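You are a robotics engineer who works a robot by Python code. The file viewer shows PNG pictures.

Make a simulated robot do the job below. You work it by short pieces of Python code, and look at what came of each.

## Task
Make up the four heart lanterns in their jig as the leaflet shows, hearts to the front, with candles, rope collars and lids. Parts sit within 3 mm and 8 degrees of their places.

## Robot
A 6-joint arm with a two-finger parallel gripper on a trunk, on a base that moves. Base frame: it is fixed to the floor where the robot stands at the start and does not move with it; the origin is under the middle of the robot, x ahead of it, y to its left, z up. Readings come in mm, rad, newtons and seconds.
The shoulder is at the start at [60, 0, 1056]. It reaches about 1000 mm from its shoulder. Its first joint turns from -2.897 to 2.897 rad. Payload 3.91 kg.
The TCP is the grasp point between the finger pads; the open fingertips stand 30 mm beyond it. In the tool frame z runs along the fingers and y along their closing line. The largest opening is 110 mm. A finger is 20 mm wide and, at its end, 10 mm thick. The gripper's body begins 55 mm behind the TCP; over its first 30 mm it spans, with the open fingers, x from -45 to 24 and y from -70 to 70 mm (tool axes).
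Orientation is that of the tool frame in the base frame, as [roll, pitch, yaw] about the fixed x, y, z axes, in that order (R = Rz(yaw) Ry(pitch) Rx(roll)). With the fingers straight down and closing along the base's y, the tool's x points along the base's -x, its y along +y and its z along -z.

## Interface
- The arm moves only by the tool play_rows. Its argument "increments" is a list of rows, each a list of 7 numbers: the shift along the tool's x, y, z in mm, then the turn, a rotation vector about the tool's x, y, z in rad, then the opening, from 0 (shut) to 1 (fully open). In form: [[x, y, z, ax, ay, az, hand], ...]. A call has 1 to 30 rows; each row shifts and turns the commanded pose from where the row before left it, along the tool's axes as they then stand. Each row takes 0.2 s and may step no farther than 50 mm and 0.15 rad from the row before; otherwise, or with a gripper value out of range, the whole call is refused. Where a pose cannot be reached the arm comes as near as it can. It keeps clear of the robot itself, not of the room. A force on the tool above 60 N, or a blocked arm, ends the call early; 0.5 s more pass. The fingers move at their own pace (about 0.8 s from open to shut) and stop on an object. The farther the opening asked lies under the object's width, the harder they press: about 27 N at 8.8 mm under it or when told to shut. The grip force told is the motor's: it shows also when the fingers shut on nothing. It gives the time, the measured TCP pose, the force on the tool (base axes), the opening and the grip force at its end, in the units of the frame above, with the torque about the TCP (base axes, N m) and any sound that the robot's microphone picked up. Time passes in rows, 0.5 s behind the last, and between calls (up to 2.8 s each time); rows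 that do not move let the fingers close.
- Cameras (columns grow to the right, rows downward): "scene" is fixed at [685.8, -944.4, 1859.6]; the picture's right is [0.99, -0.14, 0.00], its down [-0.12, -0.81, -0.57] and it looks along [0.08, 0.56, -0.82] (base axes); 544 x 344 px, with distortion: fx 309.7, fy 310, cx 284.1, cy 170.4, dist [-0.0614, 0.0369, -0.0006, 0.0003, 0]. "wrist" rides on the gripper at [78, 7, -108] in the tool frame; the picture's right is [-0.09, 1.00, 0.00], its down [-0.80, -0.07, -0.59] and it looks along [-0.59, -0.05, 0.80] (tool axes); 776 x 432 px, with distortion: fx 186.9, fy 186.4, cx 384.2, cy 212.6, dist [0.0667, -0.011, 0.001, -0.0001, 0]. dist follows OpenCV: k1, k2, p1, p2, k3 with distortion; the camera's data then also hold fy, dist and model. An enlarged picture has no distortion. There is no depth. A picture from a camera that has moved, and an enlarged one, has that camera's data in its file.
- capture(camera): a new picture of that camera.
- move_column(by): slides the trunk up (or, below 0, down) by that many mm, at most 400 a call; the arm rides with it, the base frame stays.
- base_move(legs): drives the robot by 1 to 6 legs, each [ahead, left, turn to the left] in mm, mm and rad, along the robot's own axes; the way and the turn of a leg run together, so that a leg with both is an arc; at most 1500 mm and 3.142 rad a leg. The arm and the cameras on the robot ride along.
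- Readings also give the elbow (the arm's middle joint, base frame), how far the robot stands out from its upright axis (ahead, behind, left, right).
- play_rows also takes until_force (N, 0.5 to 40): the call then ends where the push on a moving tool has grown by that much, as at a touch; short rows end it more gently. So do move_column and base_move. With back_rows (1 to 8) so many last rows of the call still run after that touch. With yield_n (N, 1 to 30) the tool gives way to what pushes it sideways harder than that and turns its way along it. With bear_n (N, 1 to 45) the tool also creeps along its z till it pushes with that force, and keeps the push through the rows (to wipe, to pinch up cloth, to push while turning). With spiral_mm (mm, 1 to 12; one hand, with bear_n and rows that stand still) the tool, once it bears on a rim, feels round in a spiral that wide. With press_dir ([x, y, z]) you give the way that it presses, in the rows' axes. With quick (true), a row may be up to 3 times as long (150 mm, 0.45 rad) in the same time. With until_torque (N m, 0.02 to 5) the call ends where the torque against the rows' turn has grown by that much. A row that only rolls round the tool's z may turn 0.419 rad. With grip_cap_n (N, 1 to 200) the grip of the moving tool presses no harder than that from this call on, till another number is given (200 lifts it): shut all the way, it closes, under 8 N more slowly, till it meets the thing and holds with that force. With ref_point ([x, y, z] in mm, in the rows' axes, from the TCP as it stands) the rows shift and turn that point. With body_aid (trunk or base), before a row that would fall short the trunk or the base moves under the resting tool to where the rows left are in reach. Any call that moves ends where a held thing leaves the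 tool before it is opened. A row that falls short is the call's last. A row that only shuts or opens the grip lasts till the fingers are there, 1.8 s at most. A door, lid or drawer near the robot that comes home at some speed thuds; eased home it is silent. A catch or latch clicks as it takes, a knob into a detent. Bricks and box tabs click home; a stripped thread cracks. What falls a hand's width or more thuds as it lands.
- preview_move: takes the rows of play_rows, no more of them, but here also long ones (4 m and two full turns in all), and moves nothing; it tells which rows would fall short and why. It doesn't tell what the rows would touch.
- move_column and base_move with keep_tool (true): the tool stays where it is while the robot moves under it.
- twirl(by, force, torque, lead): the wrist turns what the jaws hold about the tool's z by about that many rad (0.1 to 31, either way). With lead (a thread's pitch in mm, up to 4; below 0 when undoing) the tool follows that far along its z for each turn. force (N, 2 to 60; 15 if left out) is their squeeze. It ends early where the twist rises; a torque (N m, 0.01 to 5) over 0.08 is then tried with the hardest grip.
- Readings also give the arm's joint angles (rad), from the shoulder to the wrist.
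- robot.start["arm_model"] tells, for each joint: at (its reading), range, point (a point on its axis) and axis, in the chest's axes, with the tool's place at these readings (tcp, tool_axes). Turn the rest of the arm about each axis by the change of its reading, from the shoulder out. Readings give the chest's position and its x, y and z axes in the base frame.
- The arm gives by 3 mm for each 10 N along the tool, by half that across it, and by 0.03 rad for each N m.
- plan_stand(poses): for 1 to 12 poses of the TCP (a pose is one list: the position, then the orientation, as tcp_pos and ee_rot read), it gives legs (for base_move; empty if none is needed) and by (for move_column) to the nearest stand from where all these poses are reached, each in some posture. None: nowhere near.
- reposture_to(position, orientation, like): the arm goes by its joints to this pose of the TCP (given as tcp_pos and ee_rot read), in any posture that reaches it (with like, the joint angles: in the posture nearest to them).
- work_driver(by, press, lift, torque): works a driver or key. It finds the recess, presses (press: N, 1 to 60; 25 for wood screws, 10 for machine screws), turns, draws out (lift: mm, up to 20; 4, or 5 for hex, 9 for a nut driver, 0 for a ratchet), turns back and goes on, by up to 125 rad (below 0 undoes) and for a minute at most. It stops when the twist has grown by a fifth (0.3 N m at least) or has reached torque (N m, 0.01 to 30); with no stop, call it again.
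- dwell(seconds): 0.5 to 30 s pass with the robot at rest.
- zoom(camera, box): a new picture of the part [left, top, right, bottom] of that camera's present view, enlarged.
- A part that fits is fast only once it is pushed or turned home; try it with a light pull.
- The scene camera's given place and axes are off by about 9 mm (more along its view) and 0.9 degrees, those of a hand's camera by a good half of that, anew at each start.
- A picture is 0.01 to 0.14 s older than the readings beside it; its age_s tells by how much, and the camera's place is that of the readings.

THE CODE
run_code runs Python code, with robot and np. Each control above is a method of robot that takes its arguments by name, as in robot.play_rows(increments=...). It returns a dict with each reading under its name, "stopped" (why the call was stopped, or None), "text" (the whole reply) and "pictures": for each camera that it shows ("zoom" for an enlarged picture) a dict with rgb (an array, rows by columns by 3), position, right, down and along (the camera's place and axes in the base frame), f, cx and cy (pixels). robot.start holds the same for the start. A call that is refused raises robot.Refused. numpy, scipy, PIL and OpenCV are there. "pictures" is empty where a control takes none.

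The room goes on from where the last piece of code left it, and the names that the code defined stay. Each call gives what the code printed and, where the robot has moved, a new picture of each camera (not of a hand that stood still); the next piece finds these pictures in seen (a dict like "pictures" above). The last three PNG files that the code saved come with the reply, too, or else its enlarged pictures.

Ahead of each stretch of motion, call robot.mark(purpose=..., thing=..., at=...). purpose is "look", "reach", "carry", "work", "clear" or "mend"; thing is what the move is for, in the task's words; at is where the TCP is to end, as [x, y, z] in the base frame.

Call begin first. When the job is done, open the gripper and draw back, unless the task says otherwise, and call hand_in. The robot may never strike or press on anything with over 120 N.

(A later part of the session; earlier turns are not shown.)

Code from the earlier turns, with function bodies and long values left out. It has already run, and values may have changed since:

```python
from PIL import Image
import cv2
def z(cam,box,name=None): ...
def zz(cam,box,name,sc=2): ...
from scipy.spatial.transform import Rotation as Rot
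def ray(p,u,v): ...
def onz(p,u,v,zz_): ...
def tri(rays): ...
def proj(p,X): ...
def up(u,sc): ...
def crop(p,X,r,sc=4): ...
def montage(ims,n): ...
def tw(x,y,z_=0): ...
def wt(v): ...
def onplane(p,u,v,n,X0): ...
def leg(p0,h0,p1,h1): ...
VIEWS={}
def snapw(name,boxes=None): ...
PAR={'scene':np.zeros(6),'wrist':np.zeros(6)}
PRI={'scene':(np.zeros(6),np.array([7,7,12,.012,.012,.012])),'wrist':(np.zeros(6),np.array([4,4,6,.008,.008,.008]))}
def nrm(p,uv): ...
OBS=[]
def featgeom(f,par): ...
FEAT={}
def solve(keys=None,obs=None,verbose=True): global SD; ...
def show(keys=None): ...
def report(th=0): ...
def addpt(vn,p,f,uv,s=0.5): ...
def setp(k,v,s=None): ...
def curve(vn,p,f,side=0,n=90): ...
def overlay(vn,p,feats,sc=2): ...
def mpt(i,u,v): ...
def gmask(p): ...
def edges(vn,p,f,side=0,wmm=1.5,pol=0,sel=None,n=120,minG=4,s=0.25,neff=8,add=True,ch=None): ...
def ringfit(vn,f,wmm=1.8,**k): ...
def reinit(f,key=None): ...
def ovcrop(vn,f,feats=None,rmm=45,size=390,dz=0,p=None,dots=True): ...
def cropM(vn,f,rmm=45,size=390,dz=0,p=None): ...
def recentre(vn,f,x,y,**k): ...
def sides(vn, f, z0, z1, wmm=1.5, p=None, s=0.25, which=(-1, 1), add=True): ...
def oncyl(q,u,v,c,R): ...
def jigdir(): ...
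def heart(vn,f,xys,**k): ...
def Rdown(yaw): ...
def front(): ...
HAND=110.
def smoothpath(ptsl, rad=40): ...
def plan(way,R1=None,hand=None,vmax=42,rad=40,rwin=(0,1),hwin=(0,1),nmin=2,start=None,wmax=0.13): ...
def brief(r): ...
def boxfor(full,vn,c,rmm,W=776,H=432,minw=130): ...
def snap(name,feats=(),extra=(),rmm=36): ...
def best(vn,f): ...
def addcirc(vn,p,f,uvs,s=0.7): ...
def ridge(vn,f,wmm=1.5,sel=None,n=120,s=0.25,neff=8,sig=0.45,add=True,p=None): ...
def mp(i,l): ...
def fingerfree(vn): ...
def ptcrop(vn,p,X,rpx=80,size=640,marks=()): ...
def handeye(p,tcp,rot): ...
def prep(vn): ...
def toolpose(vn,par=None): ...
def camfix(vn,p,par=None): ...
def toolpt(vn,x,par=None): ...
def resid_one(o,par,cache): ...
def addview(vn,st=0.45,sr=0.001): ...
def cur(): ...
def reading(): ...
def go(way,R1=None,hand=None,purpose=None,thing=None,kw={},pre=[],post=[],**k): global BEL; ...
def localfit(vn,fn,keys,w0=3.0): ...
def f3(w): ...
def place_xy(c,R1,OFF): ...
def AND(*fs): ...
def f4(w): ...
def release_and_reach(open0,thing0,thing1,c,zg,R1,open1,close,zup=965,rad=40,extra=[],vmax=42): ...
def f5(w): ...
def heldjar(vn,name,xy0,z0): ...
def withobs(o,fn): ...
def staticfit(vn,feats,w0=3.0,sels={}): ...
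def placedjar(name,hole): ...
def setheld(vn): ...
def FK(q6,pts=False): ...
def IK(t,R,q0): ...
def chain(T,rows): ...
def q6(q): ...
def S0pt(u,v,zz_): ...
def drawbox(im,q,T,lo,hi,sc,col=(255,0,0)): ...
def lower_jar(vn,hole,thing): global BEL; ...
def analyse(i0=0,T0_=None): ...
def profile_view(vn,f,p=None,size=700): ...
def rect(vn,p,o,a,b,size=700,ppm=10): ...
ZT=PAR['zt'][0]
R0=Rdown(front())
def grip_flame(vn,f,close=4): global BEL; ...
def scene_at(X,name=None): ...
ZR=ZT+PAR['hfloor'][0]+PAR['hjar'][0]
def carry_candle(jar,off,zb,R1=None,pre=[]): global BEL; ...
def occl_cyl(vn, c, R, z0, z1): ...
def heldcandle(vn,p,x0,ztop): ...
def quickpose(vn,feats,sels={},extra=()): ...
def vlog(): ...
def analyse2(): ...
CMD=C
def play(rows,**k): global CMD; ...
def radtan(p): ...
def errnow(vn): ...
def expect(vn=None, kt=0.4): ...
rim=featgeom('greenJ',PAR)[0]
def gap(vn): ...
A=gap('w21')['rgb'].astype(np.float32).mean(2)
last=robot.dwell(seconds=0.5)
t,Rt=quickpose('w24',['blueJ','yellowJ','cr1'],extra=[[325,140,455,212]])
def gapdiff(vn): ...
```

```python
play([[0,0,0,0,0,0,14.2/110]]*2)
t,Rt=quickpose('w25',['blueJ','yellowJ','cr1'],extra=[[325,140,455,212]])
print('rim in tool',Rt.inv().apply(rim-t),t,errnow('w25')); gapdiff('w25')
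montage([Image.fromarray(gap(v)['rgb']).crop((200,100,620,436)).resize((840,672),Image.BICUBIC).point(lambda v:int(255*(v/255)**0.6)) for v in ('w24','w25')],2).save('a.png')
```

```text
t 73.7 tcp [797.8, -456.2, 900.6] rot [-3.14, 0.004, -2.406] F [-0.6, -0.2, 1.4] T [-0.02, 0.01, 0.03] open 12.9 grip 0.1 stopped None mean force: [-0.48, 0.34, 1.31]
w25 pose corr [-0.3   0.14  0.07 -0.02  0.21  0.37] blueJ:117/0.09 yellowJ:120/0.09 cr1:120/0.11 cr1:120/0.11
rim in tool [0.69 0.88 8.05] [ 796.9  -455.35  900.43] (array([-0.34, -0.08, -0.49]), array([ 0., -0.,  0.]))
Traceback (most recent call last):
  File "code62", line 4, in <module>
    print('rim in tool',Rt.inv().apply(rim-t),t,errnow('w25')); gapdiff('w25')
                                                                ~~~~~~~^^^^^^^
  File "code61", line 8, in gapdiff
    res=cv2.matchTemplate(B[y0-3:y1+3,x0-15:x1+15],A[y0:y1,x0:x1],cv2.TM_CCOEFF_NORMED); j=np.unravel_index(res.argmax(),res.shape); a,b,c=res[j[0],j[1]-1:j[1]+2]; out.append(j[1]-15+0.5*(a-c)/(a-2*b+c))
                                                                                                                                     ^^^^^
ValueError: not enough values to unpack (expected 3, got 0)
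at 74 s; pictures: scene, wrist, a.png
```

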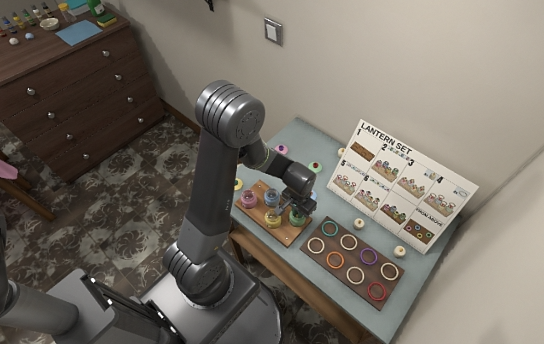

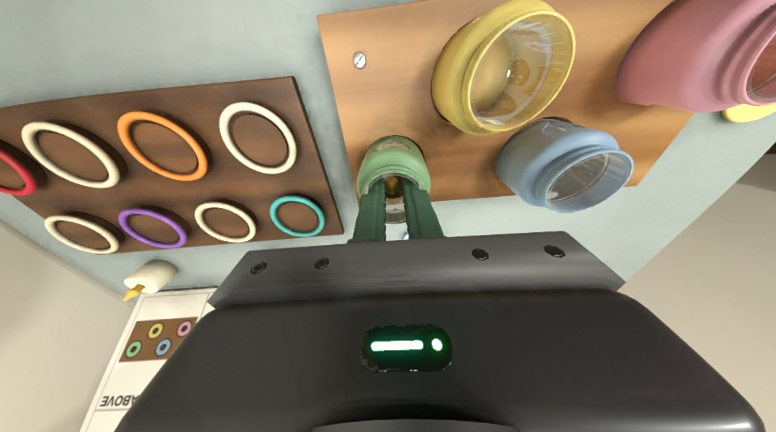

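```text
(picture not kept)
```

```python
def rimnow(vn,jar,p=None,sel=None):
    k=jar+'@'+vn; setp(k,PAR[jar+'J']); FEAT[k]=dict(xy=k,z=['zt','hfloor','hjar'],R='Rrim'); FEAT[k+'B']=dict(xy=k,z=['zt','hfloor'],R='Rbody'); p=p or VIEWS[vn]['tiles'][-1]; VIEWS[vn]['by'][k]=VIEWS[vn]['by'][k+'B']=p
    for w in (1.8,1.0,0.7):
        o=[ridge(vn,k,w,sel=sel or (lambda fa,uv,X:fa<-0.35),add=False),sides(vn,k+'B',20,38,w,add=False)]; o=[x for x in o if x]; solve([k],o)
    t,Rt=toolpose(vn); print(vn,'jar at',PAR[k],'in tool',Rt.inv().apply(featgeom(k,PAR)[0]-t)); return k,o
for vn in ('w21','w22','w23','w24','w25'): k,o=rimnow(vn,'green')
print(PAR['h4'])
montage([Image.fromarray(gap(v)['rgb']).crop((200,100,620,436)).resize((840,672),Image.BICUBIC).point(lambda v:int(255*(v/255)**0.6)) for v in ('w24','w25')],2).save('a.png')
ps=scene_at(rim); ovcrop('S0','greenJ',rmm=40,size=800,p=ps,dz=-10).point(lambda v:int(255*(v/255)**0.6)).save('b.png')
```

```text
w21 jar at [ 796.1  -455.29] in tool [ 0.39 -0.21  8.33]
w22 jar at [ 796.66 -454.8 ] in tool [ 0.37 -0.1   8.29]
w23 jar at [ 796.66 -454.81] in tool [-0.06 -0.17  8.18]
w24 jar at [ 796.19 -454.29] in tool [-0.17  0.9   8.13]
w25 jar at [ 796.79 -455.16] in tool [-0.01  0.22  8.06]
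[ 796.2  -454.28]
at 74 s; pictures: a.png, b.png
```

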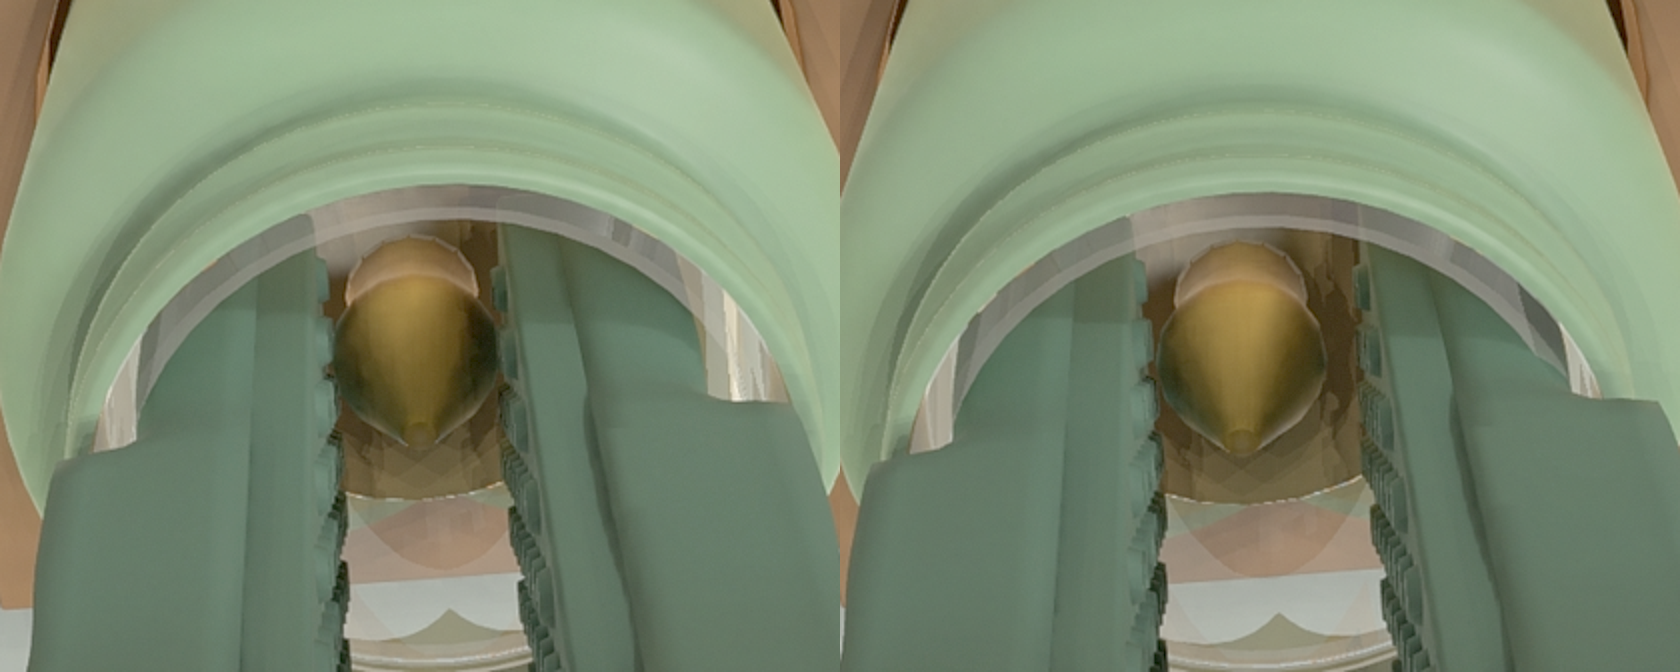

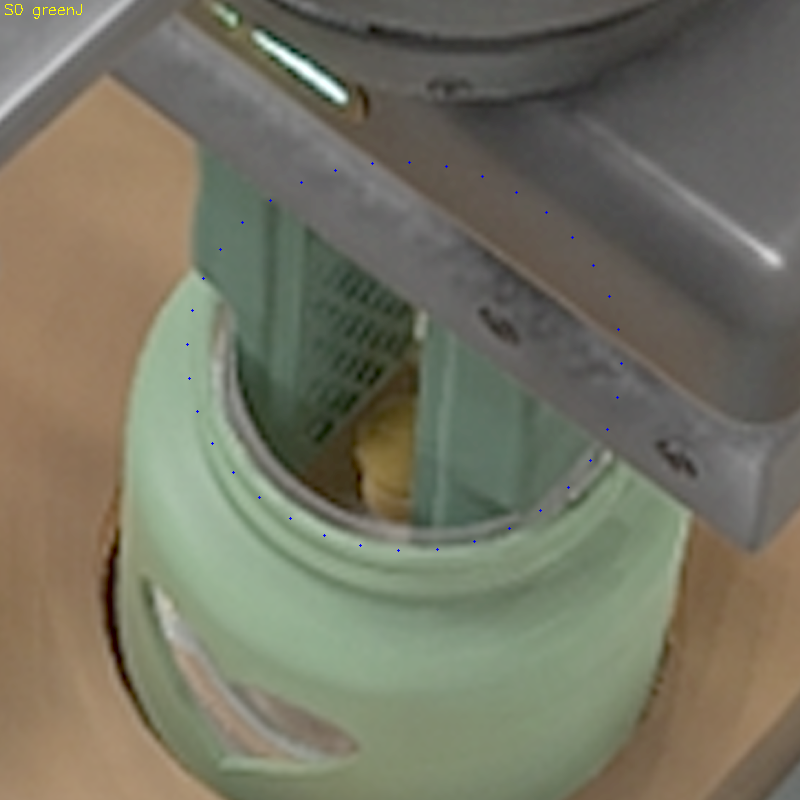

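```python
play([[0,0,0,0,0,0,11.1/110]]*3)
snap('w26',[],extra=[[325,140,455,212]])
montage([Image.fromarray(gap(v)['rgb']).crop((200,100,620,436)).resize((840,672),Image.BICUBIC).point(lambda v:int(255*(v/255)**0.6)) for v in ('w25','w26')],2).save('a.png')
```

```text
t 75.0 tcp [797.7, -455.7, 900.2] rot [-3.137, 0.001, -2.405] F [0.8, 0.0, 1.3] T [-0.12, -0.06, 0.0] open 12.8 grip 0.0 stopped None mean force: [-0.05, -0.41, 1.27]
at 75 s; pictures: scene, wrist, a.png
```

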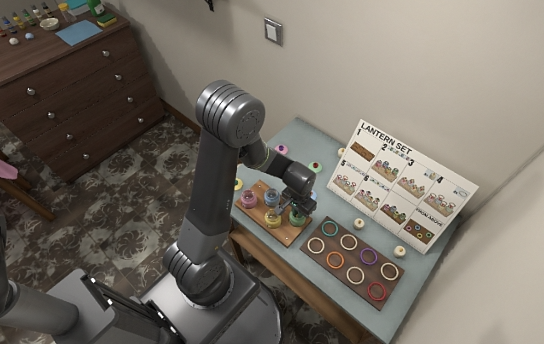

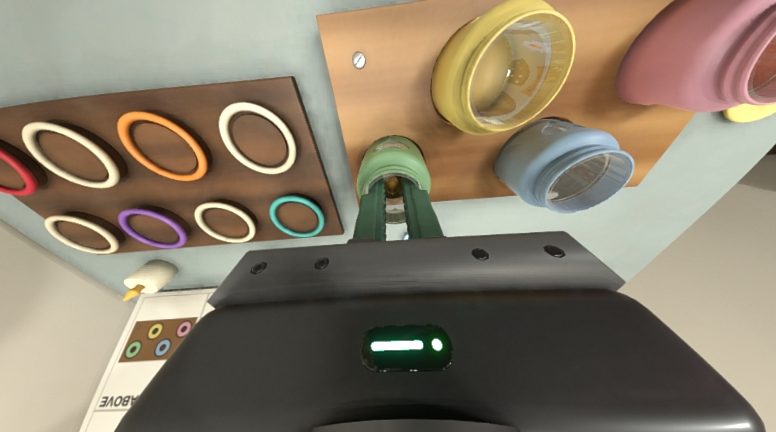

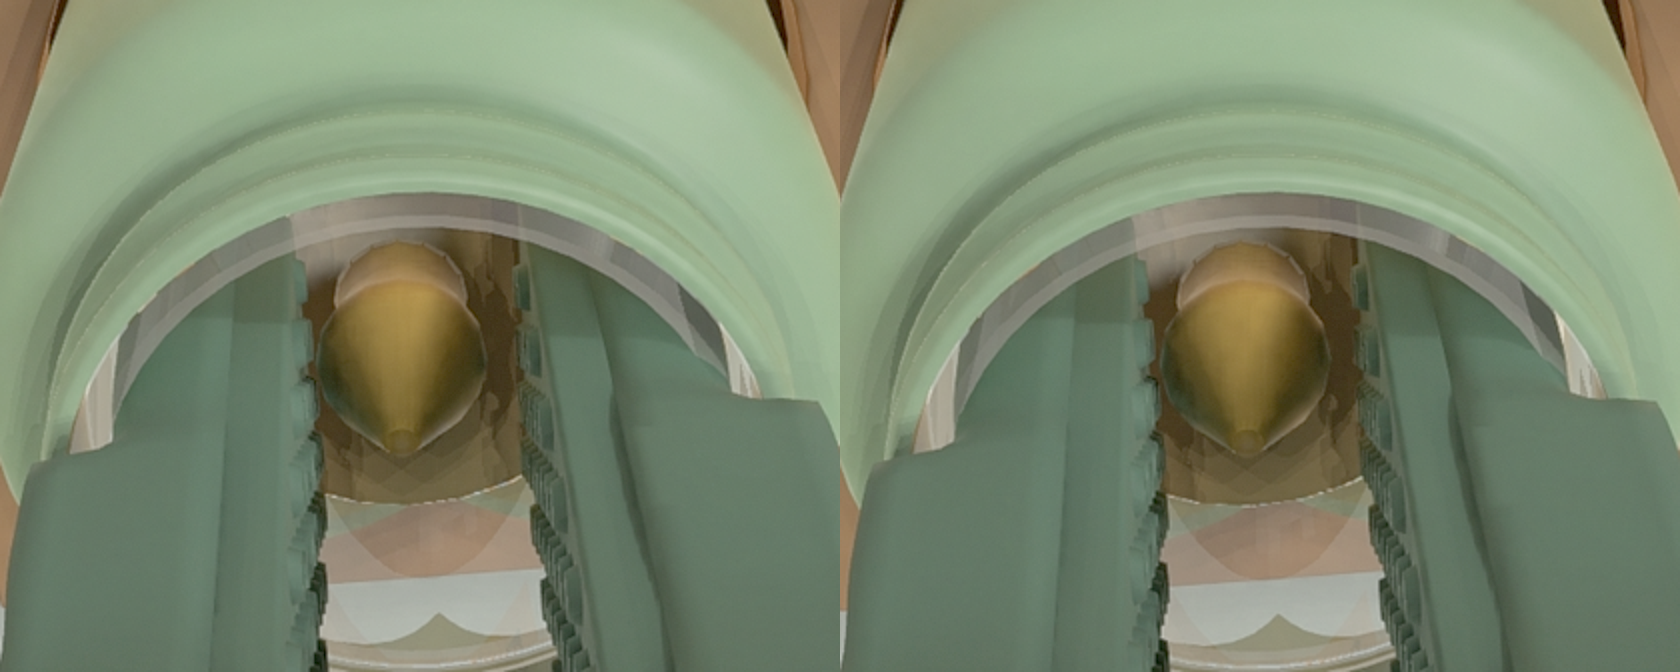

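```python
BEL=expect('w25',0.5); t,Rt=BEL
go([t+[0,0,6]],None,None,'clear','candle',vmax=3,post=[HAND]*2)
t,Rt=quickpose('w27',['blueJ','yellowJ','cr1'],extra=[[325,140,455,212]]); print(t)
k,o=rimnow('w27','green')
ps=scene_at(rim)
montage([ovcrop('w27','greenJ',['greenJ','h4'],rmm=40,size=700,p=VIEWS['w27']['tiles'][-1],dz=-10),ovcrop('S0','greenJ',['greenJ','h4'],rmm=50,size=700,p=ps,dz=-20)],2).save('a.png')
```

```text
t 76.3 tcp [797.1, -454.2, 906.3] rot [-3.137, 0.001, -2.405] F [-0.4, 0.7, 0.1] T [-0.01, 0.01, 0.0] open 11.2 grip 0.0 stopped None mean force: [-0.05, 0.2, -0.02]
   rows 6 err [ 0.27  1.14 -0.3 ] mrad [-3.42 -1.27 -0.14]
w27 pose corr [-0.23 -0.21 -0.74 -0.05  0.24  0.11] blueJ:116/0.07 yellowJ:120/0.07 cr1:120/0.12 cr1:120/0.11
[ 796.45 -455.18  905.95]
w27 jar at [ 796.94 -454.68] in tool [-0.69  0.09 13.58]
at 76 s; pictures: scene, wrist, a.png
```

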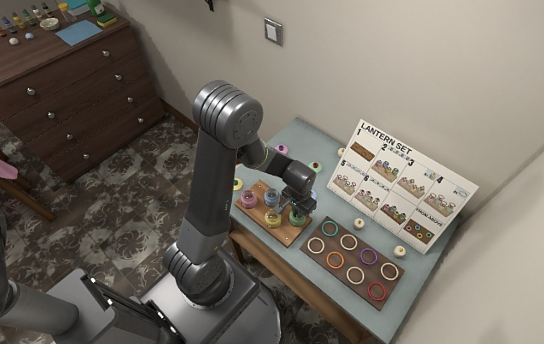

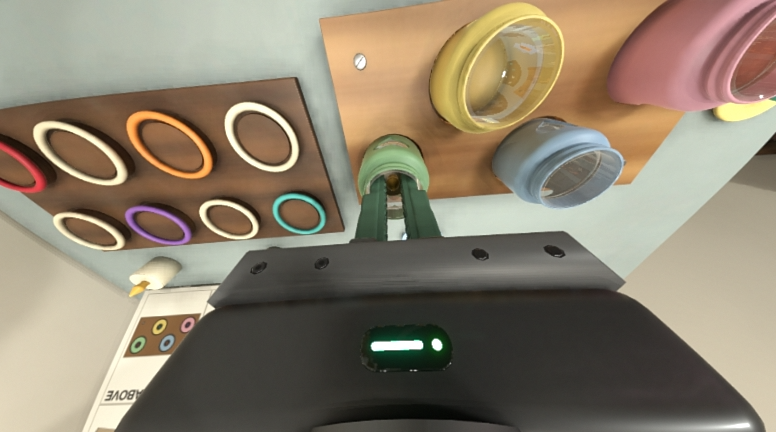

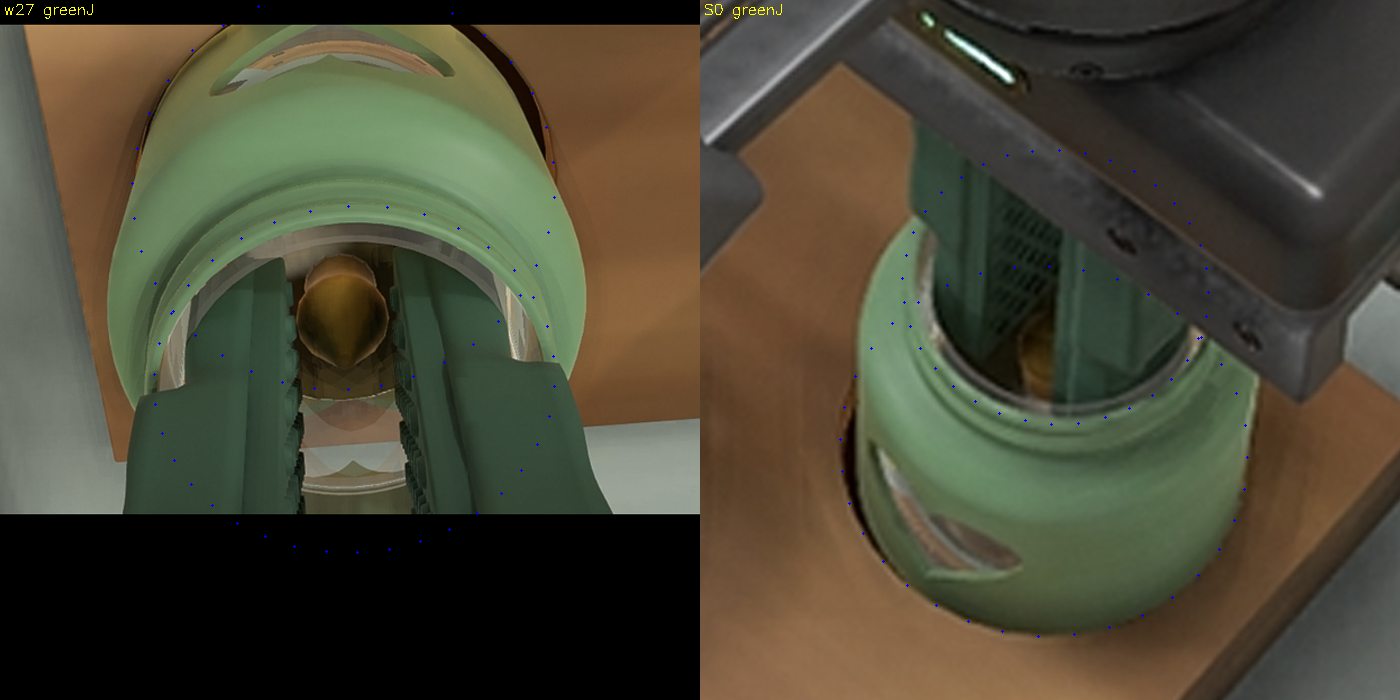

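```python
def exit_and_reach(thing0,thing1,c,zg,R1,open1,zup=960,extra=[],rad=26,vmax=34,zexit=None,rwin=(0.15,0.8)):
    global BEL
    BEL=expect(); t,Rt=BEL; zexit=zexit or ZR+33; n=int(np.ceil((zexit-t[2])/5.5)); dz=(zexit-t[2])/n
    ex_rows=[[float(x) for x in Rt.inv().apply([0,0,dz])]+[0,0,0,HAND/110]]*n
    st=(np.r_[t[:2],zexit],Rt); way=[np.r_[t[:2],zup]]+list(extra)+[np.r_[c,zup],np.r_[c,zg]]
    rows,X,Rs=plan(way,R1,open1,vmax=vmax,rad=rad,rwin=rwin,hwin=(0.15,0.6),start=st)
    robot.mark(purpose='reach',thing=thing1,at=[float(x) for x in way[-1]])
    play(ex_rows+rows); BEL=expect(); print('   rows',n,len(rows),'err',reading()[0]-X[-1])
exit_and_reach('candle','candle',PAR['c3'],ZT+63.2+14,R0,30)
snap('w28',['c3','c4','lidB','teal','cr2','purple'])
staticfit('w28',['c3','c4','lidB','cr2','purple'])
t,Rt=toolpose('w28'); print('c3 in tool',Rt.inv().apply(featgeom('c3',PAR)[0]-t),t,errnow('w28'))
ps=scene_at(rim)
montage([ovcrop('w28','c3',rmm=30,size=700),ovcrop('S0','greenJ',['greenJ'],rmm=50,size=700,p=ps,dz=-20)],2).save('a.png')
```

```text
t 80.5 tcp [1014.0, -500.2, 897.6] rot [-3.14, 0.001, -2.403] F [-0.5, 0.6, 0.1] T [-0.01, -0.01, 0.01] open 30.0 grip 0.0 stopped None
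   rows 4 12 err [ 0.88 -1.03  0.5 ]
w28 pose corr [ 0.98  0.31 -0.68  1.58  0.98  0.25] c3:94/0.09 c4:107/0.12 lidB:112/0.27 cr2:93/0.09 cr2:105/0.06 purple:120/0.10 purple:120/0.08
c3 in tool [ 1.22  1.68 47.19] [1015.14 -499.64  896.39] (array([ 1.44, -1.1 , -1.01]), array([ 0., -0.,  0.]))
at 81 s; pictures: scene, wrist, a.png
```

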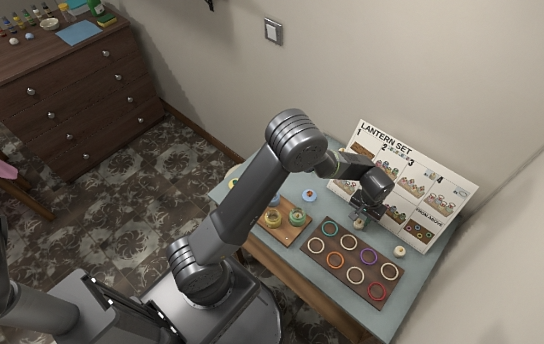

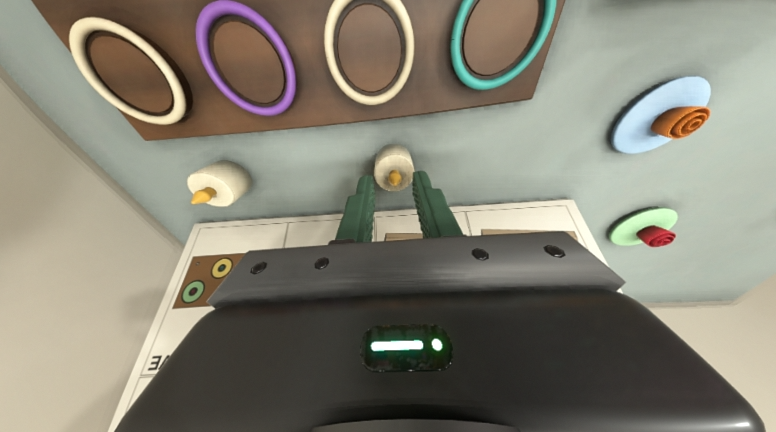

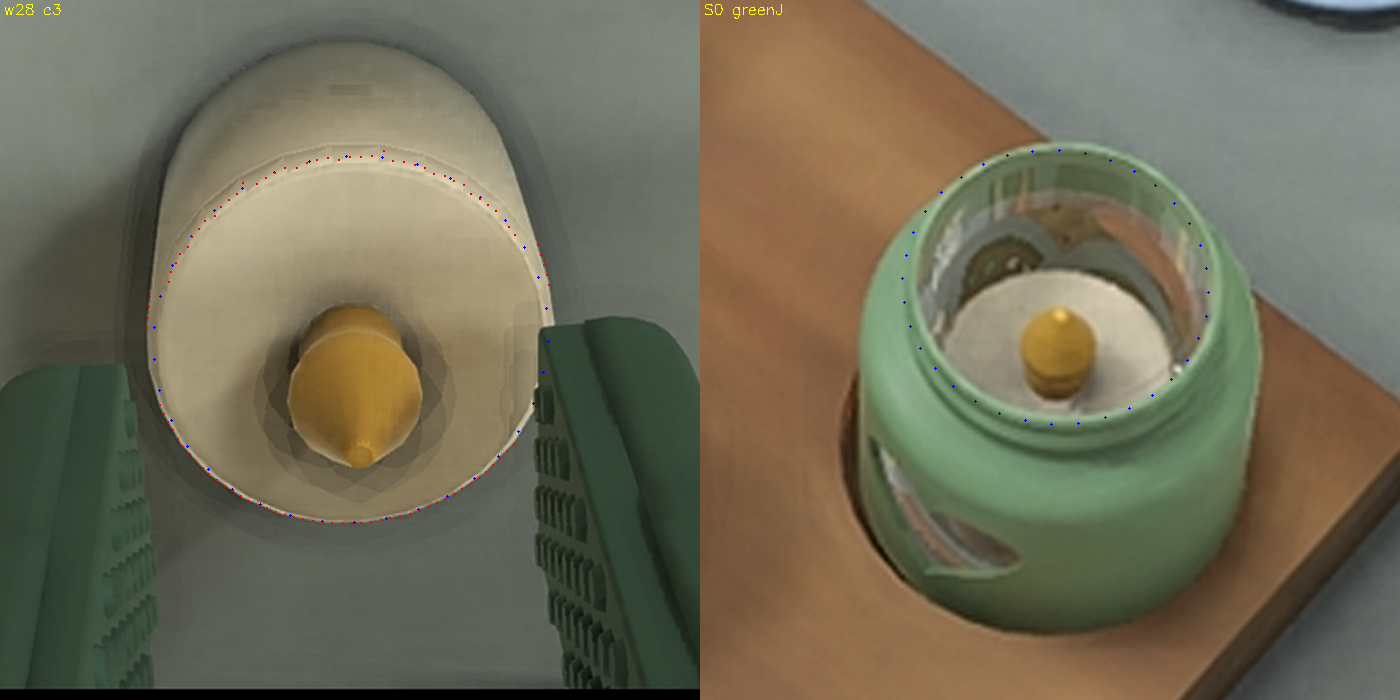

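```python
NV=[0]
def renew(jar):
    k=jar+'J'; NV[0]+=1; old=k+'~%d'%NV[0]; PAR[old]=PAR[k].copy(); PRI[old]=PRI[k]; FEAT[old]=dict(FEAT[k],xy=old); FEAT[old+'B']=dict(FEAT[k+'B'],xy=old)
    for o in OBS:
        if o['feat']==k: o['feat']=old
        if o['feat']==k+'B': o['feat']=old+'B'
    PRI[k]=(PAR[k].copy(),np.array([1.5,1.5]))
renew('green')
def scenejar(jar,p=None):
    k=jar+'J'; p=p or scene_at(featgeom(k,PAR)[0]); VIEWS['S0'].setdefault('by',{})[k]=p
    for w in (2,1.2): ridge('S0',k,w,p=p); solve([k])
    print(k,PAR[k],'from pocket',PAR[k]-PAR[HOLE[jar]]); return p
HOLE=dict(pink='h1',blue='h2',yellow='h3',green='h4')
scenejar('green',ps)
def grip_flame(vn,f,close=4,kt=0.4,ztop=35.8):
    global BEL
    BEL=expect(vn,kt); t,Rt=BEL; tip=t+Rt.apply([0,0,27]); d=np.r_[(PAR[f]-tip[:2]),ZT+29.3+ztop-t[2]]; print(d)
    go([t+d],None,22,'reach','candle',vmax=4,post=[close])
grip_flame('w28','c3')
snap('w29',['c3','c4','cr2','purple'])
staticfit('w29',['c4','cr2','purple'])
t,Rt=toolpose('w29'); a=Rt.inv().apply(featgeom('c3',PAR)[0]-t); print('c3 in tool',a,t,errnow('w29'))
kT,kB,a,b,o=heldcandle('w29',best('w29','c3'),a[0],a[2]); withobs(o,lambda:ovcrop('w29',kT,[kT,kB],30,size=700)).save('a.png')
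```

```text
greenJ [ 797.31 -454.61] from pocket [ 1.11 -0.33]
[ -0.35   0.23 -11.99]
t 82.7 tcp [1013.3, -498.1, 885.7] rot [-3.139, 0.001, -2.404] F [-0.7, -0.7, 3.4] T [-0.03, 0.05, 0.01] open 9.7 grip 17.6 stopped None
   rows 7 err [0.18 1.09 0.7 ] mrad [-1.86 -2.25  0.  ]
w29 pose corr [ 0.36 -0.43 -0.6   0.14  0.01  0.6 ] c4:107/0.08 cr2:90/0.09 cr2:100/0.04 purple:110/0.10 purple:120/0.10
c3 in tool [ 0.59  0.06 35.99] [1013.5  -498.78  885.19] (array([ 0.36, -0.14, -0.21]), array([-0., -0.,  0.]))
w29 top in tool [ 0.59  0.   35.99] foot in tool [ 0.65 -0.09 64.09]
at 83 s; pictures: scene, wrist, a.png
```

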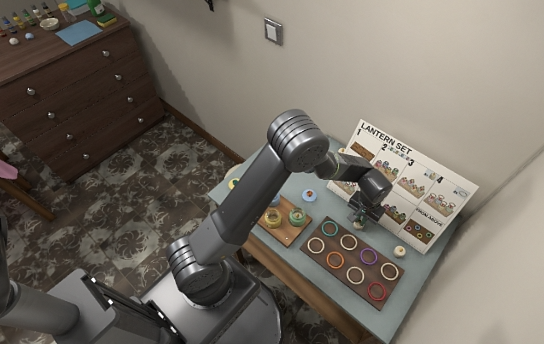

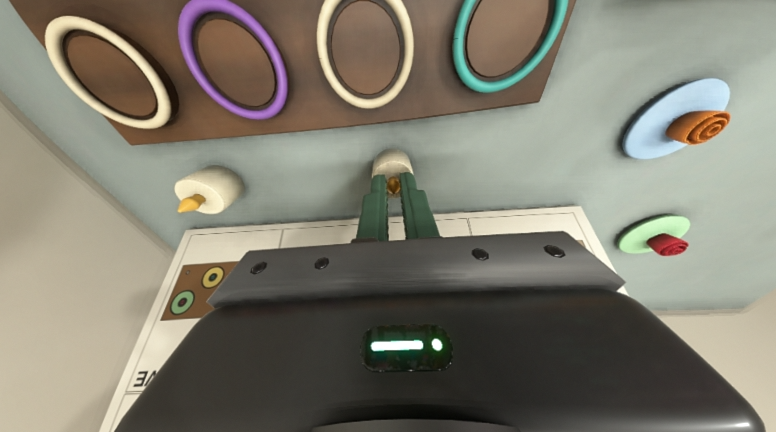

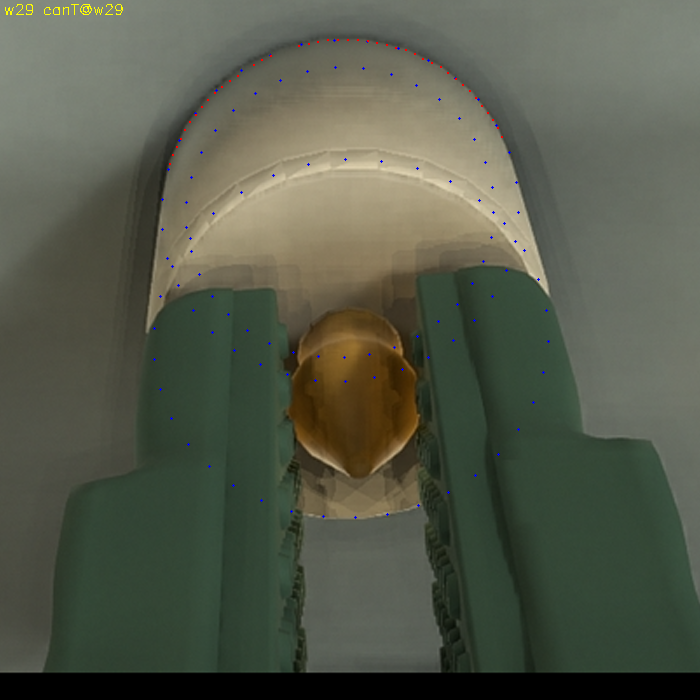

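```python
def plan2(way,R1=None,hand=None,vmax=40,rad=40,rwin=(0,1),hwin=(0,1),start=None,v0=9,v1=3,acc=11,dec=7,wmax=0.13,slow0=0,slow1=0):
    # speed-limited rows along a rounded polyline: gentle start, gentle end
    p0,Ra=start or cur(); R1=Ra if R1 is None else R1; h1=HAND if hand is None else hand
    path,s=smoothpath([p0]+list(way),rad); L=s[-1]; rv=(Ra.inv()*R1).as_rotvec()
    for vm in np.linspace(vmax,4,40):
        ss=np.linspace(0,L,2000); v=np.minimum(vm,np.minimum(np.sqrt(v0**2+2*acc*np.maximum(0,ss-slow0)),np.sqrt(v1**2+2*dec*np.maximum(0,L-slow1-ss))))
        tt=np.r_[0,np.cumsum(np.diff(ss)/v[1:])]; n=int(np.ceil(tt[-1])); u=np.interp(np.arange(n+1)/n*tt[-1],tt,ss)/L
        w=np.clip((u-rwin[0])/(rwin[1]-rwin[0]),0,1); w=0.5*w+0.5*(3*w*w-2*w**3)
        if np.diff(w).max()*np.linalg.norm(rv)<=wmax: break
    X=np.stack([np.interp(u*L,s,path[:,k]) for k in range(3)],1); Rs=[Ra*Rot.from_rotvec(rv*x) for x in w]; hh=HAND+(h1-HAND)*np.clip((u-hwin[0])/(hwin[1]-hwin[0]),0,1)
    rows=[[float(x) for x in list(Rs[i].inv().apply(X[i+1]-X[i]))+list((Rs[i].inv()*Rs[i+1]).as_rotvec())+[np.clip(hh[i+1]/110,0,1)]] for i in range(n)]
    return rows,X,Rs
def go2(way,R1=None,hand=None,purpose=None,thing=None,kw={},pre=[],post=[],**k):
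    global BEL
    rows,X,Rs=plan2(way,R1,hand,**k)
    if purpose: robot.mark(purpose=purpose,thing=thing,at=[float(x) for x in way[-1]])
    rows=[[0,0,0,0,0,0,h/110] for h in pre]+rows+[[0,0,0,0,0,0,h/110] for h in post]
    play(rows,**kw); p,R=reading(); print('   rows',len(rows),'err',p-X[-1],'mrad',(R*Rs[-1].inv()).as_rotvec()*1000); BEL=expect()
def carry_candle(jar,COFF,pre=[],R1=None,rwin=(0,1)):
    global BEL
    BEL=expect(); R1=R1 or R0; p0=cur()[0]; c=place_xy(PAR[jar+'J'],R1,COFF); zb=COFF[2]
    go2([np.r_[p0[:2],ZR+zb+30]]+pre+[np.r_[c,ZR+zb+30],np.r_[c,ZR+zb+6]],R1,None,'carry','candle',rad=[50]+[60]*len(pre)+[20],vmax=38,slow1=3,rwin=rwin)
def over_jar(vn,jar,others,x0,ztop):
    k=jar+'J'; snap(vn,[k]+others,extra=[[325,130,455,202]]); t,Rt=toolpose(vn)
    staticfit(vn,[k]+others,sels={k:occl_cyl(vn,t,19,t[2]-66,t[2]-33)})
    kT,kB,a,b,o=heldcandle(vn,VIEWS[vn]['tiles'][-1],x0,ztop); t,Rt=toolpose(vn)
    print('rim in tool',Rt.inv().apply(featgeom(k,PAR)[0]-t),t,errnow(vn),'jar from pocket',PAR[k]-PAR[HOLE[jar]])
    ps=scene_at(featgeom(k,PAR)[0])
    montage([withobs(o,lambda:ovcrop(vn,kB,[kT,kB,k],35,size=700)),ovcrop('S0',k,[k,kB],40,size=700,p=ps)],2).save('a.png')
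COFF=np.array([0.4,0,65.3])
carry_candle('yellow',COFF)
over_jar('w30','yellow',['pinkJ','cr1','orange'],0.59,36.0)
```

```text
t 86.7 tcp [711.8, -450.1, 962.7] rot [-3.139, 0.001, -2.404] F [0.0, -0.5, 0.0] T [0.01, -0.01, 0.0] open 9.7 grip 17.5 stopped None
   rows 15 err [ 1.08  0.28 -0.97] mrad [-1.25 -2.48  1.1 ]
w30 pose corr [-0.35 -0.32  0.24 -0.75 -0.45  0.72] yellowJ:66/0.04 pinkJ:120/0.05 cr1:120/0.09 cr1:120/0.11 orange:120/0.11 orange:120/0.16
w30 top in tool [ 0.59 -0.   36.  ] foot in tool [ 0.75 -0.11 64.1 ]
rim in tool [ 0.3   1.02 69.97] [ 711.13 -451.09  962.34] (array([-0.51, -0.64, -1.63]), array([-0., -0.,  0.])) jar from pocket [-0.98 -0.45]
at 87 s; pictures: scene, wrist, a.png
```

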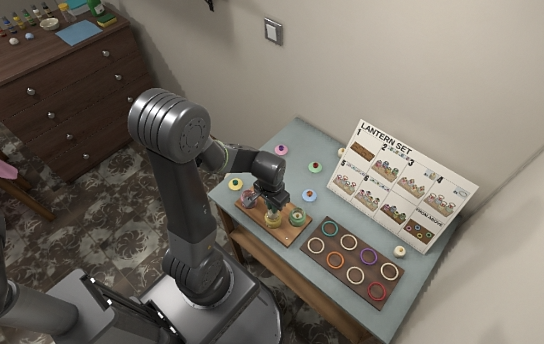

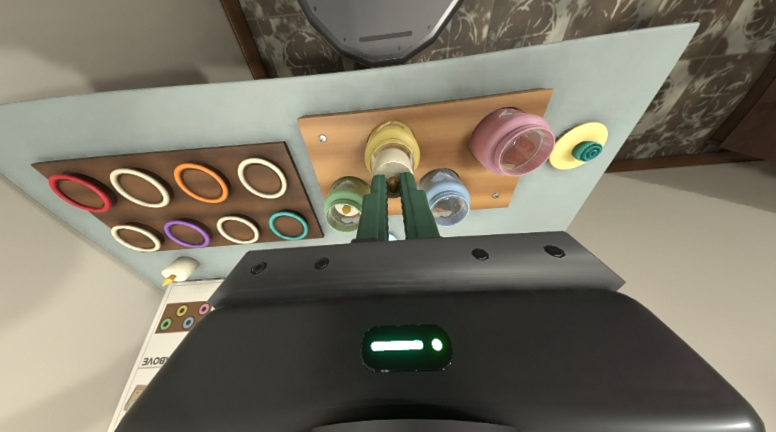

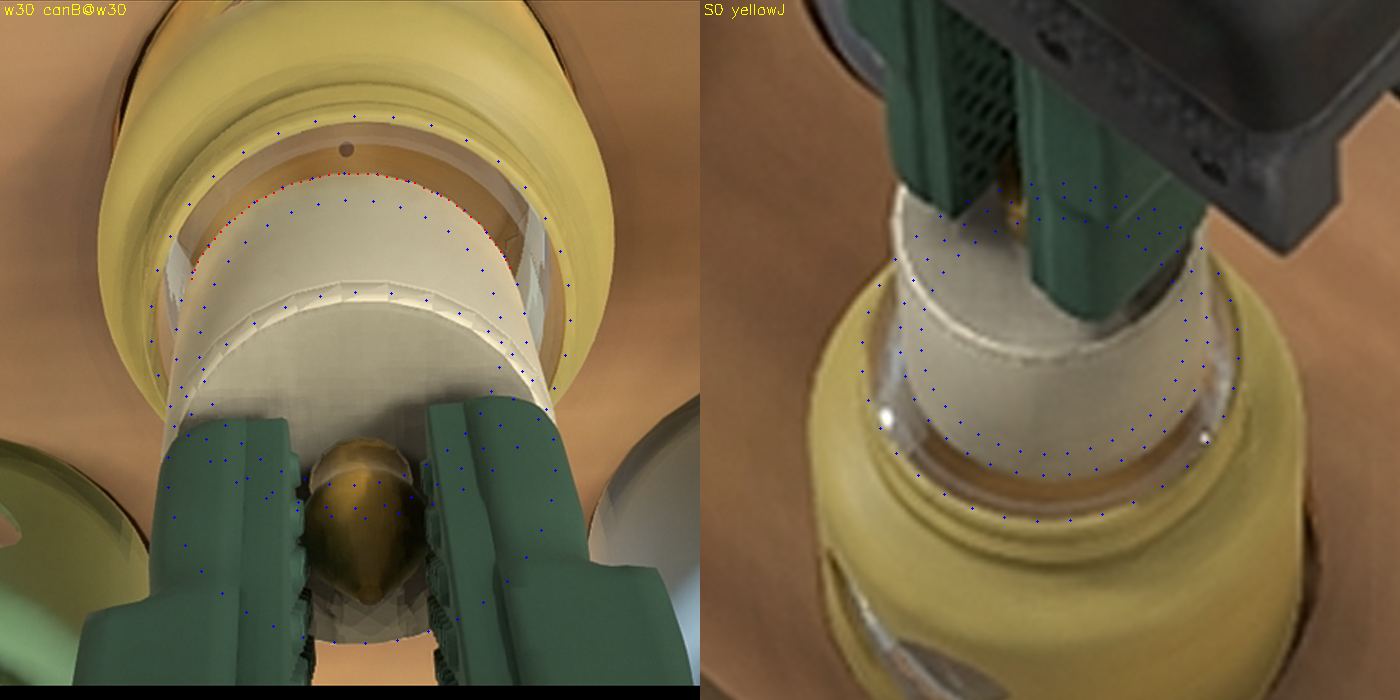

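```python
def lower_candle(vn,jar,COFF,kt=0.5):
    global BEL
    BEL=expect(vn,kt); t,Rt=BEL; rim=featgeom(jar+'J',PAR)[0]; d=rim-(t+Rt.apply(COFF*[1,1,0]+[0,0,45])); zend=ZR-60+3.2+COFF[2]; print(d[:2],zend)
    go2([t+[d[0],d[1],-3],np.r_[t[:2]+d[:2],zend-1.0]],None,None,'carry','candle',vmax=4.9,rad=1.5,v0=3,v1=1.3,dec=2,slow1=3,kw=dict(until_force=2.5),post=[HAND]*2)
lower_candle('w30','yellow',COFF)
t,Rt=quickpose('w31',['pinkJ','cr1','orange'],extra=[[325,140,455,212]])
print(t,errnow('w31'),'candle foot above jar bottom',t[2]-COFF[2]-(ZR-60)); k,o=rimnow('w31','yellow')
Image.fromarray(gap('w31')['rgb']).crop((200,100,620,436)).resize((840,672),Image.BICUBIC).point(lambda v:int(255*(v/255)**0.6)).save('a.png')
```

```text
[-0.35  0.45] 900.8737966625332
t 89.2 tcp [713.5, -450.4, 922.9] rot [-3.139, 0.0, -2.404] F [0.3, -0.1, -0.2] T [0.0, -0.01, 0.02] open 9.7 grip 16.9 stopped stopped in row 10: the force on the tool changed by as much as was asked; the commanded pose now lies on the row's line, as far along as the tool got
   rows 18 err [ 2.86 -0.06 23.03] mrad [-1.01  0.01 -0.11]
w31 pose corr [-1.35 -0.41 -0.59 -0.65  0.15  0.18] pinkJ:119/0.13 cr1:120/0.09 cr1:120/0.14 orange:120/0.11 orange:120/0.21
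[ 711.13 -450.57  922.62] (array([-0.17, -0.89, -0.38]), array([-0., -0.,  0.])) candle foot above jar bottom 24.948270217414006
w31 jar at [ 710.66 -450.82] in tool [ 0.54  0.24 30.25]
at 89 s; pictures: scene, wrist, a.png
```

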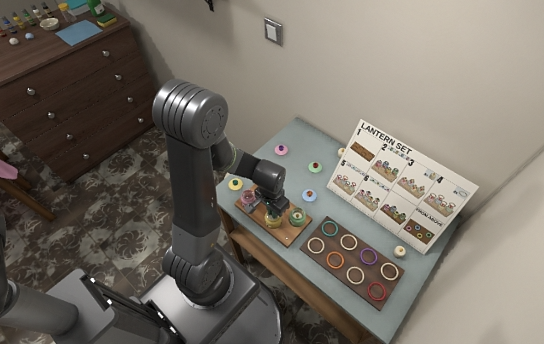

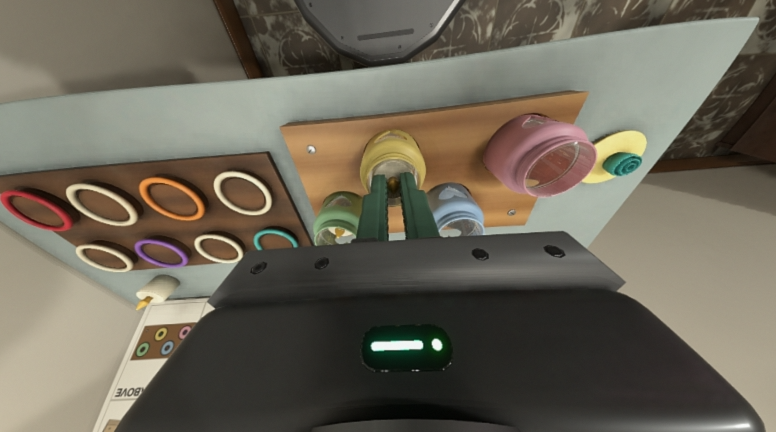

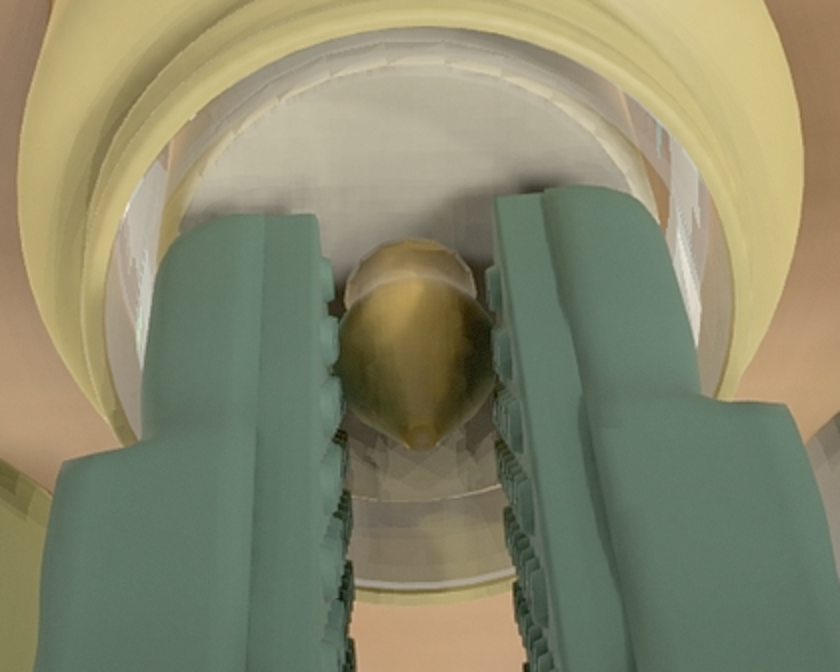

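```python
print(VIEWS['w31']['full']['position'],camfix('w31',VIEWS['w31']['full'])['position'],CMD[0])
BEL=expect('w31',0.8); t,Rt=BEL; d=PAR[k]-(t+Rt.apply([0,0,30]))[:2]; print(d); zend=ZR-60+3.2+COFF[2]
go2([t+[d[0],d[1],-0.5],np.r_[t[:2]+d,zend-1.0]],None,None,'carry','candle',vmax=3.5,rad=0.4,v0=0.8,acc=0.8,v1=1.3,dec=2,slow1=3,kw=dict(until_force=3),post=[HAND]*2)
t,Rt=quickpose('w32',['pinkJ','cr1','orange'],extra=[[325,140,455,212]])
print(t,errnow('w32'),'candle foot above jar bottom',t[2]-COFF[2]-(ZR-60)); k,o=rimnow('w32','yellow')
Image.fromarray(gap('w32')['rgb']).crop((200,100,620,436)).resize((840,672),Image.BICUBIC).point(lambda v:int(255*(v/255)**0.6)).save('a.png')
```

```text
[ 648.7 -497.4 1031.7] [ 658.42 -498.08 1026.53] [ 710.68 -449.78  923.  ]
[-0.27 -0.22]
t 92.0 tcp [711.3, -451.9, 902.4] rot [-3.139, 0.001, -2.404] F [0.2, 0.4, 0.8] T [0.1, 0.03, 0.0] open 9.7 grip 17.3 stopped stopped in row 11: the force on the tool changed by as much as was asked; the commanded pose now lies on the row's line, as far along as the tool got
   rows 12 err [ 0.7  -1.12  2.53] mrad [ 0.03 -0.62  0.21]
w32 pose corr [-0.35  0.13 -0.49 -0.25  0.15  0.32] pinkJ:115/0.08 cr1:120/0.09 cr1:120/0.16 orange:120/0.11 orange:120/0.23
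[ 710.52 -451.79  901.48] (array([-1.07, -1.47, -0.9 ]), array([-0., -0.,  0.])) candle foot above jar bottom 3.808743766112457
w32 jar at [ 710.56 -450.82] in tool [-0.67  0.72  9.11]
at 92 s; pictures: scene, wrist, a.png
```

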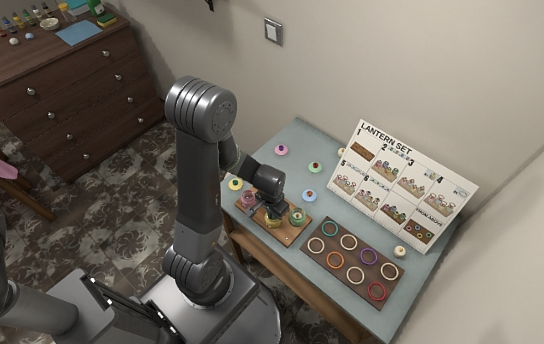

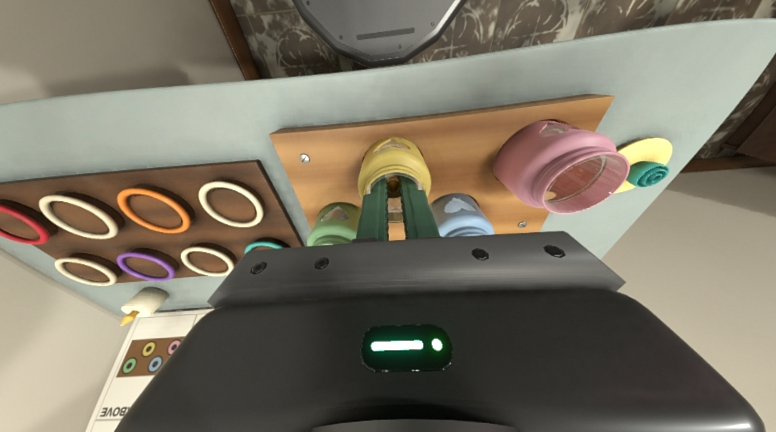

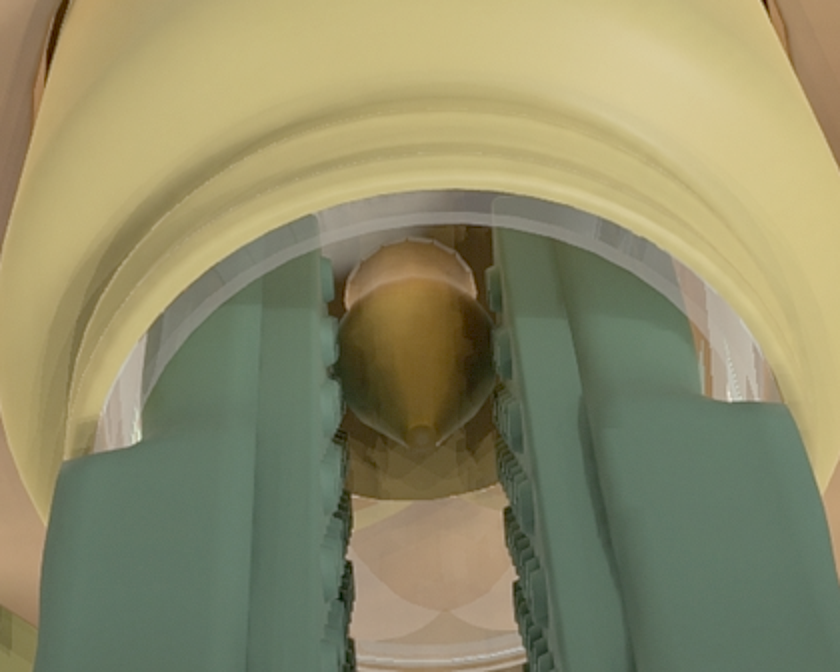

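```python
BEL=expect('w32',0.4); t,Rt=BEL; tgt=0.5*(PAR[k]+PAR['h3']); d=tgt-(t+Rt.apply([0.65,0,60]))[:2]; print(d,PAR['h3'])
go([np.r_[t[:2]+0.85*d,t[2]+0.1]],None,None,'carry','candle',vmax=0.7)
t,Rt=quickpose('w33',['pinkJ','cr1','orange'],extra=[[325,140,455,212]])
print(t,errnow('w33'),'candle foot above jar bottom',t[2]-COFF[2]-(ZR-60)); k,o=rimnow('w33','yellow'); cc=(t+Rt.apply([0.65,0,60]))[:2]; print('candle from jar',cc-PAR[k],'from pocket',cc-PAR['h3'])
```

```text
[0.98 0.72] [ 711.41 -450.19]
t 92.4 tcp [710.2, -451.1, 903.1] rot [-3.139, 0.001, -2.404] F [0.5, 0.4, 0.3] T [0.01, 0.0, -0.02] open 9.7 grip 16.7 stopped None
   rows 2 err [-1.01 -0.96  1.01] mrad [-0.63 -0.74  0.13]
w33 pose corr [ 1.09 -0.17 -0.32 -0.59 -0.3  -0.12] pinkJ:115/0.07 cr1:120/0.11 cr1:120/0.16 orange:120/0.12 orange:120/0.23
[ 710.74 -451.3   902.14] (array([-1.62, -1.16, -0.34]), array([-0., -0.,  0.])) candle foot above jar bottom 4.461821821307467
w33 jar at [ 710.43 -450.82] in tool [-0.09  0.6   9.76]
candle from jar [ 0.02 -1.04] from pocket [-0.96 -1.66]
at 92 s; pictures: scene, wrist, a.png
```

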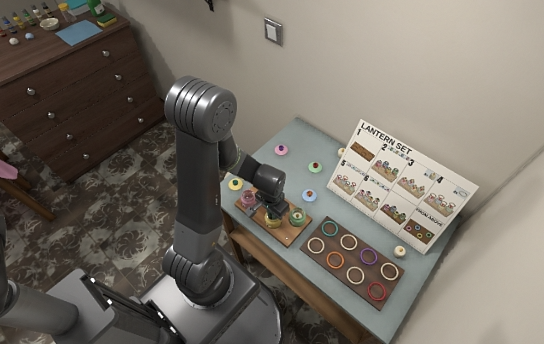

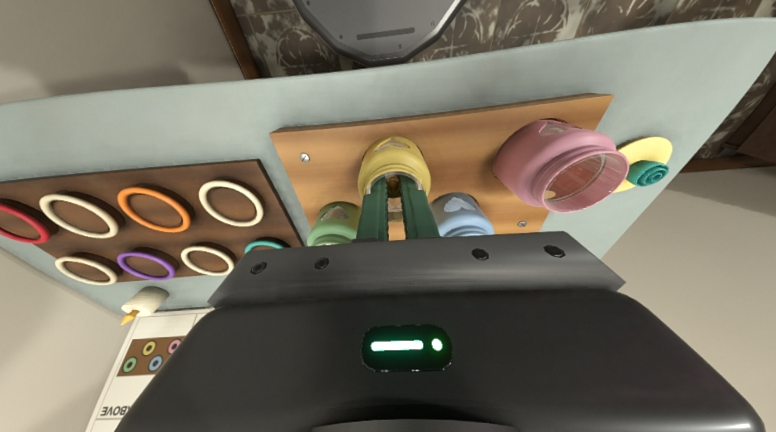

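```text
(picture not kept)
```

```python
robot.mark(purpose='clear',thing='candle',at=[float(x) for x in t+[0,0,30]])
play([[0,0,0,0,0,0,12.8/110]]*3)
```

```text
t 93.4 tcp [711.4, -450.6, 901.8] rot [-3.137, 0.0, -2.404] F [0.2, 0.7, -0.6] T [0.01, -0.01, 0.02] open 12.5 grip 0.0 stopped None mean force: [-0.06, 0.16, -0.32]
at 93 s; pictures: scene, wrist
```

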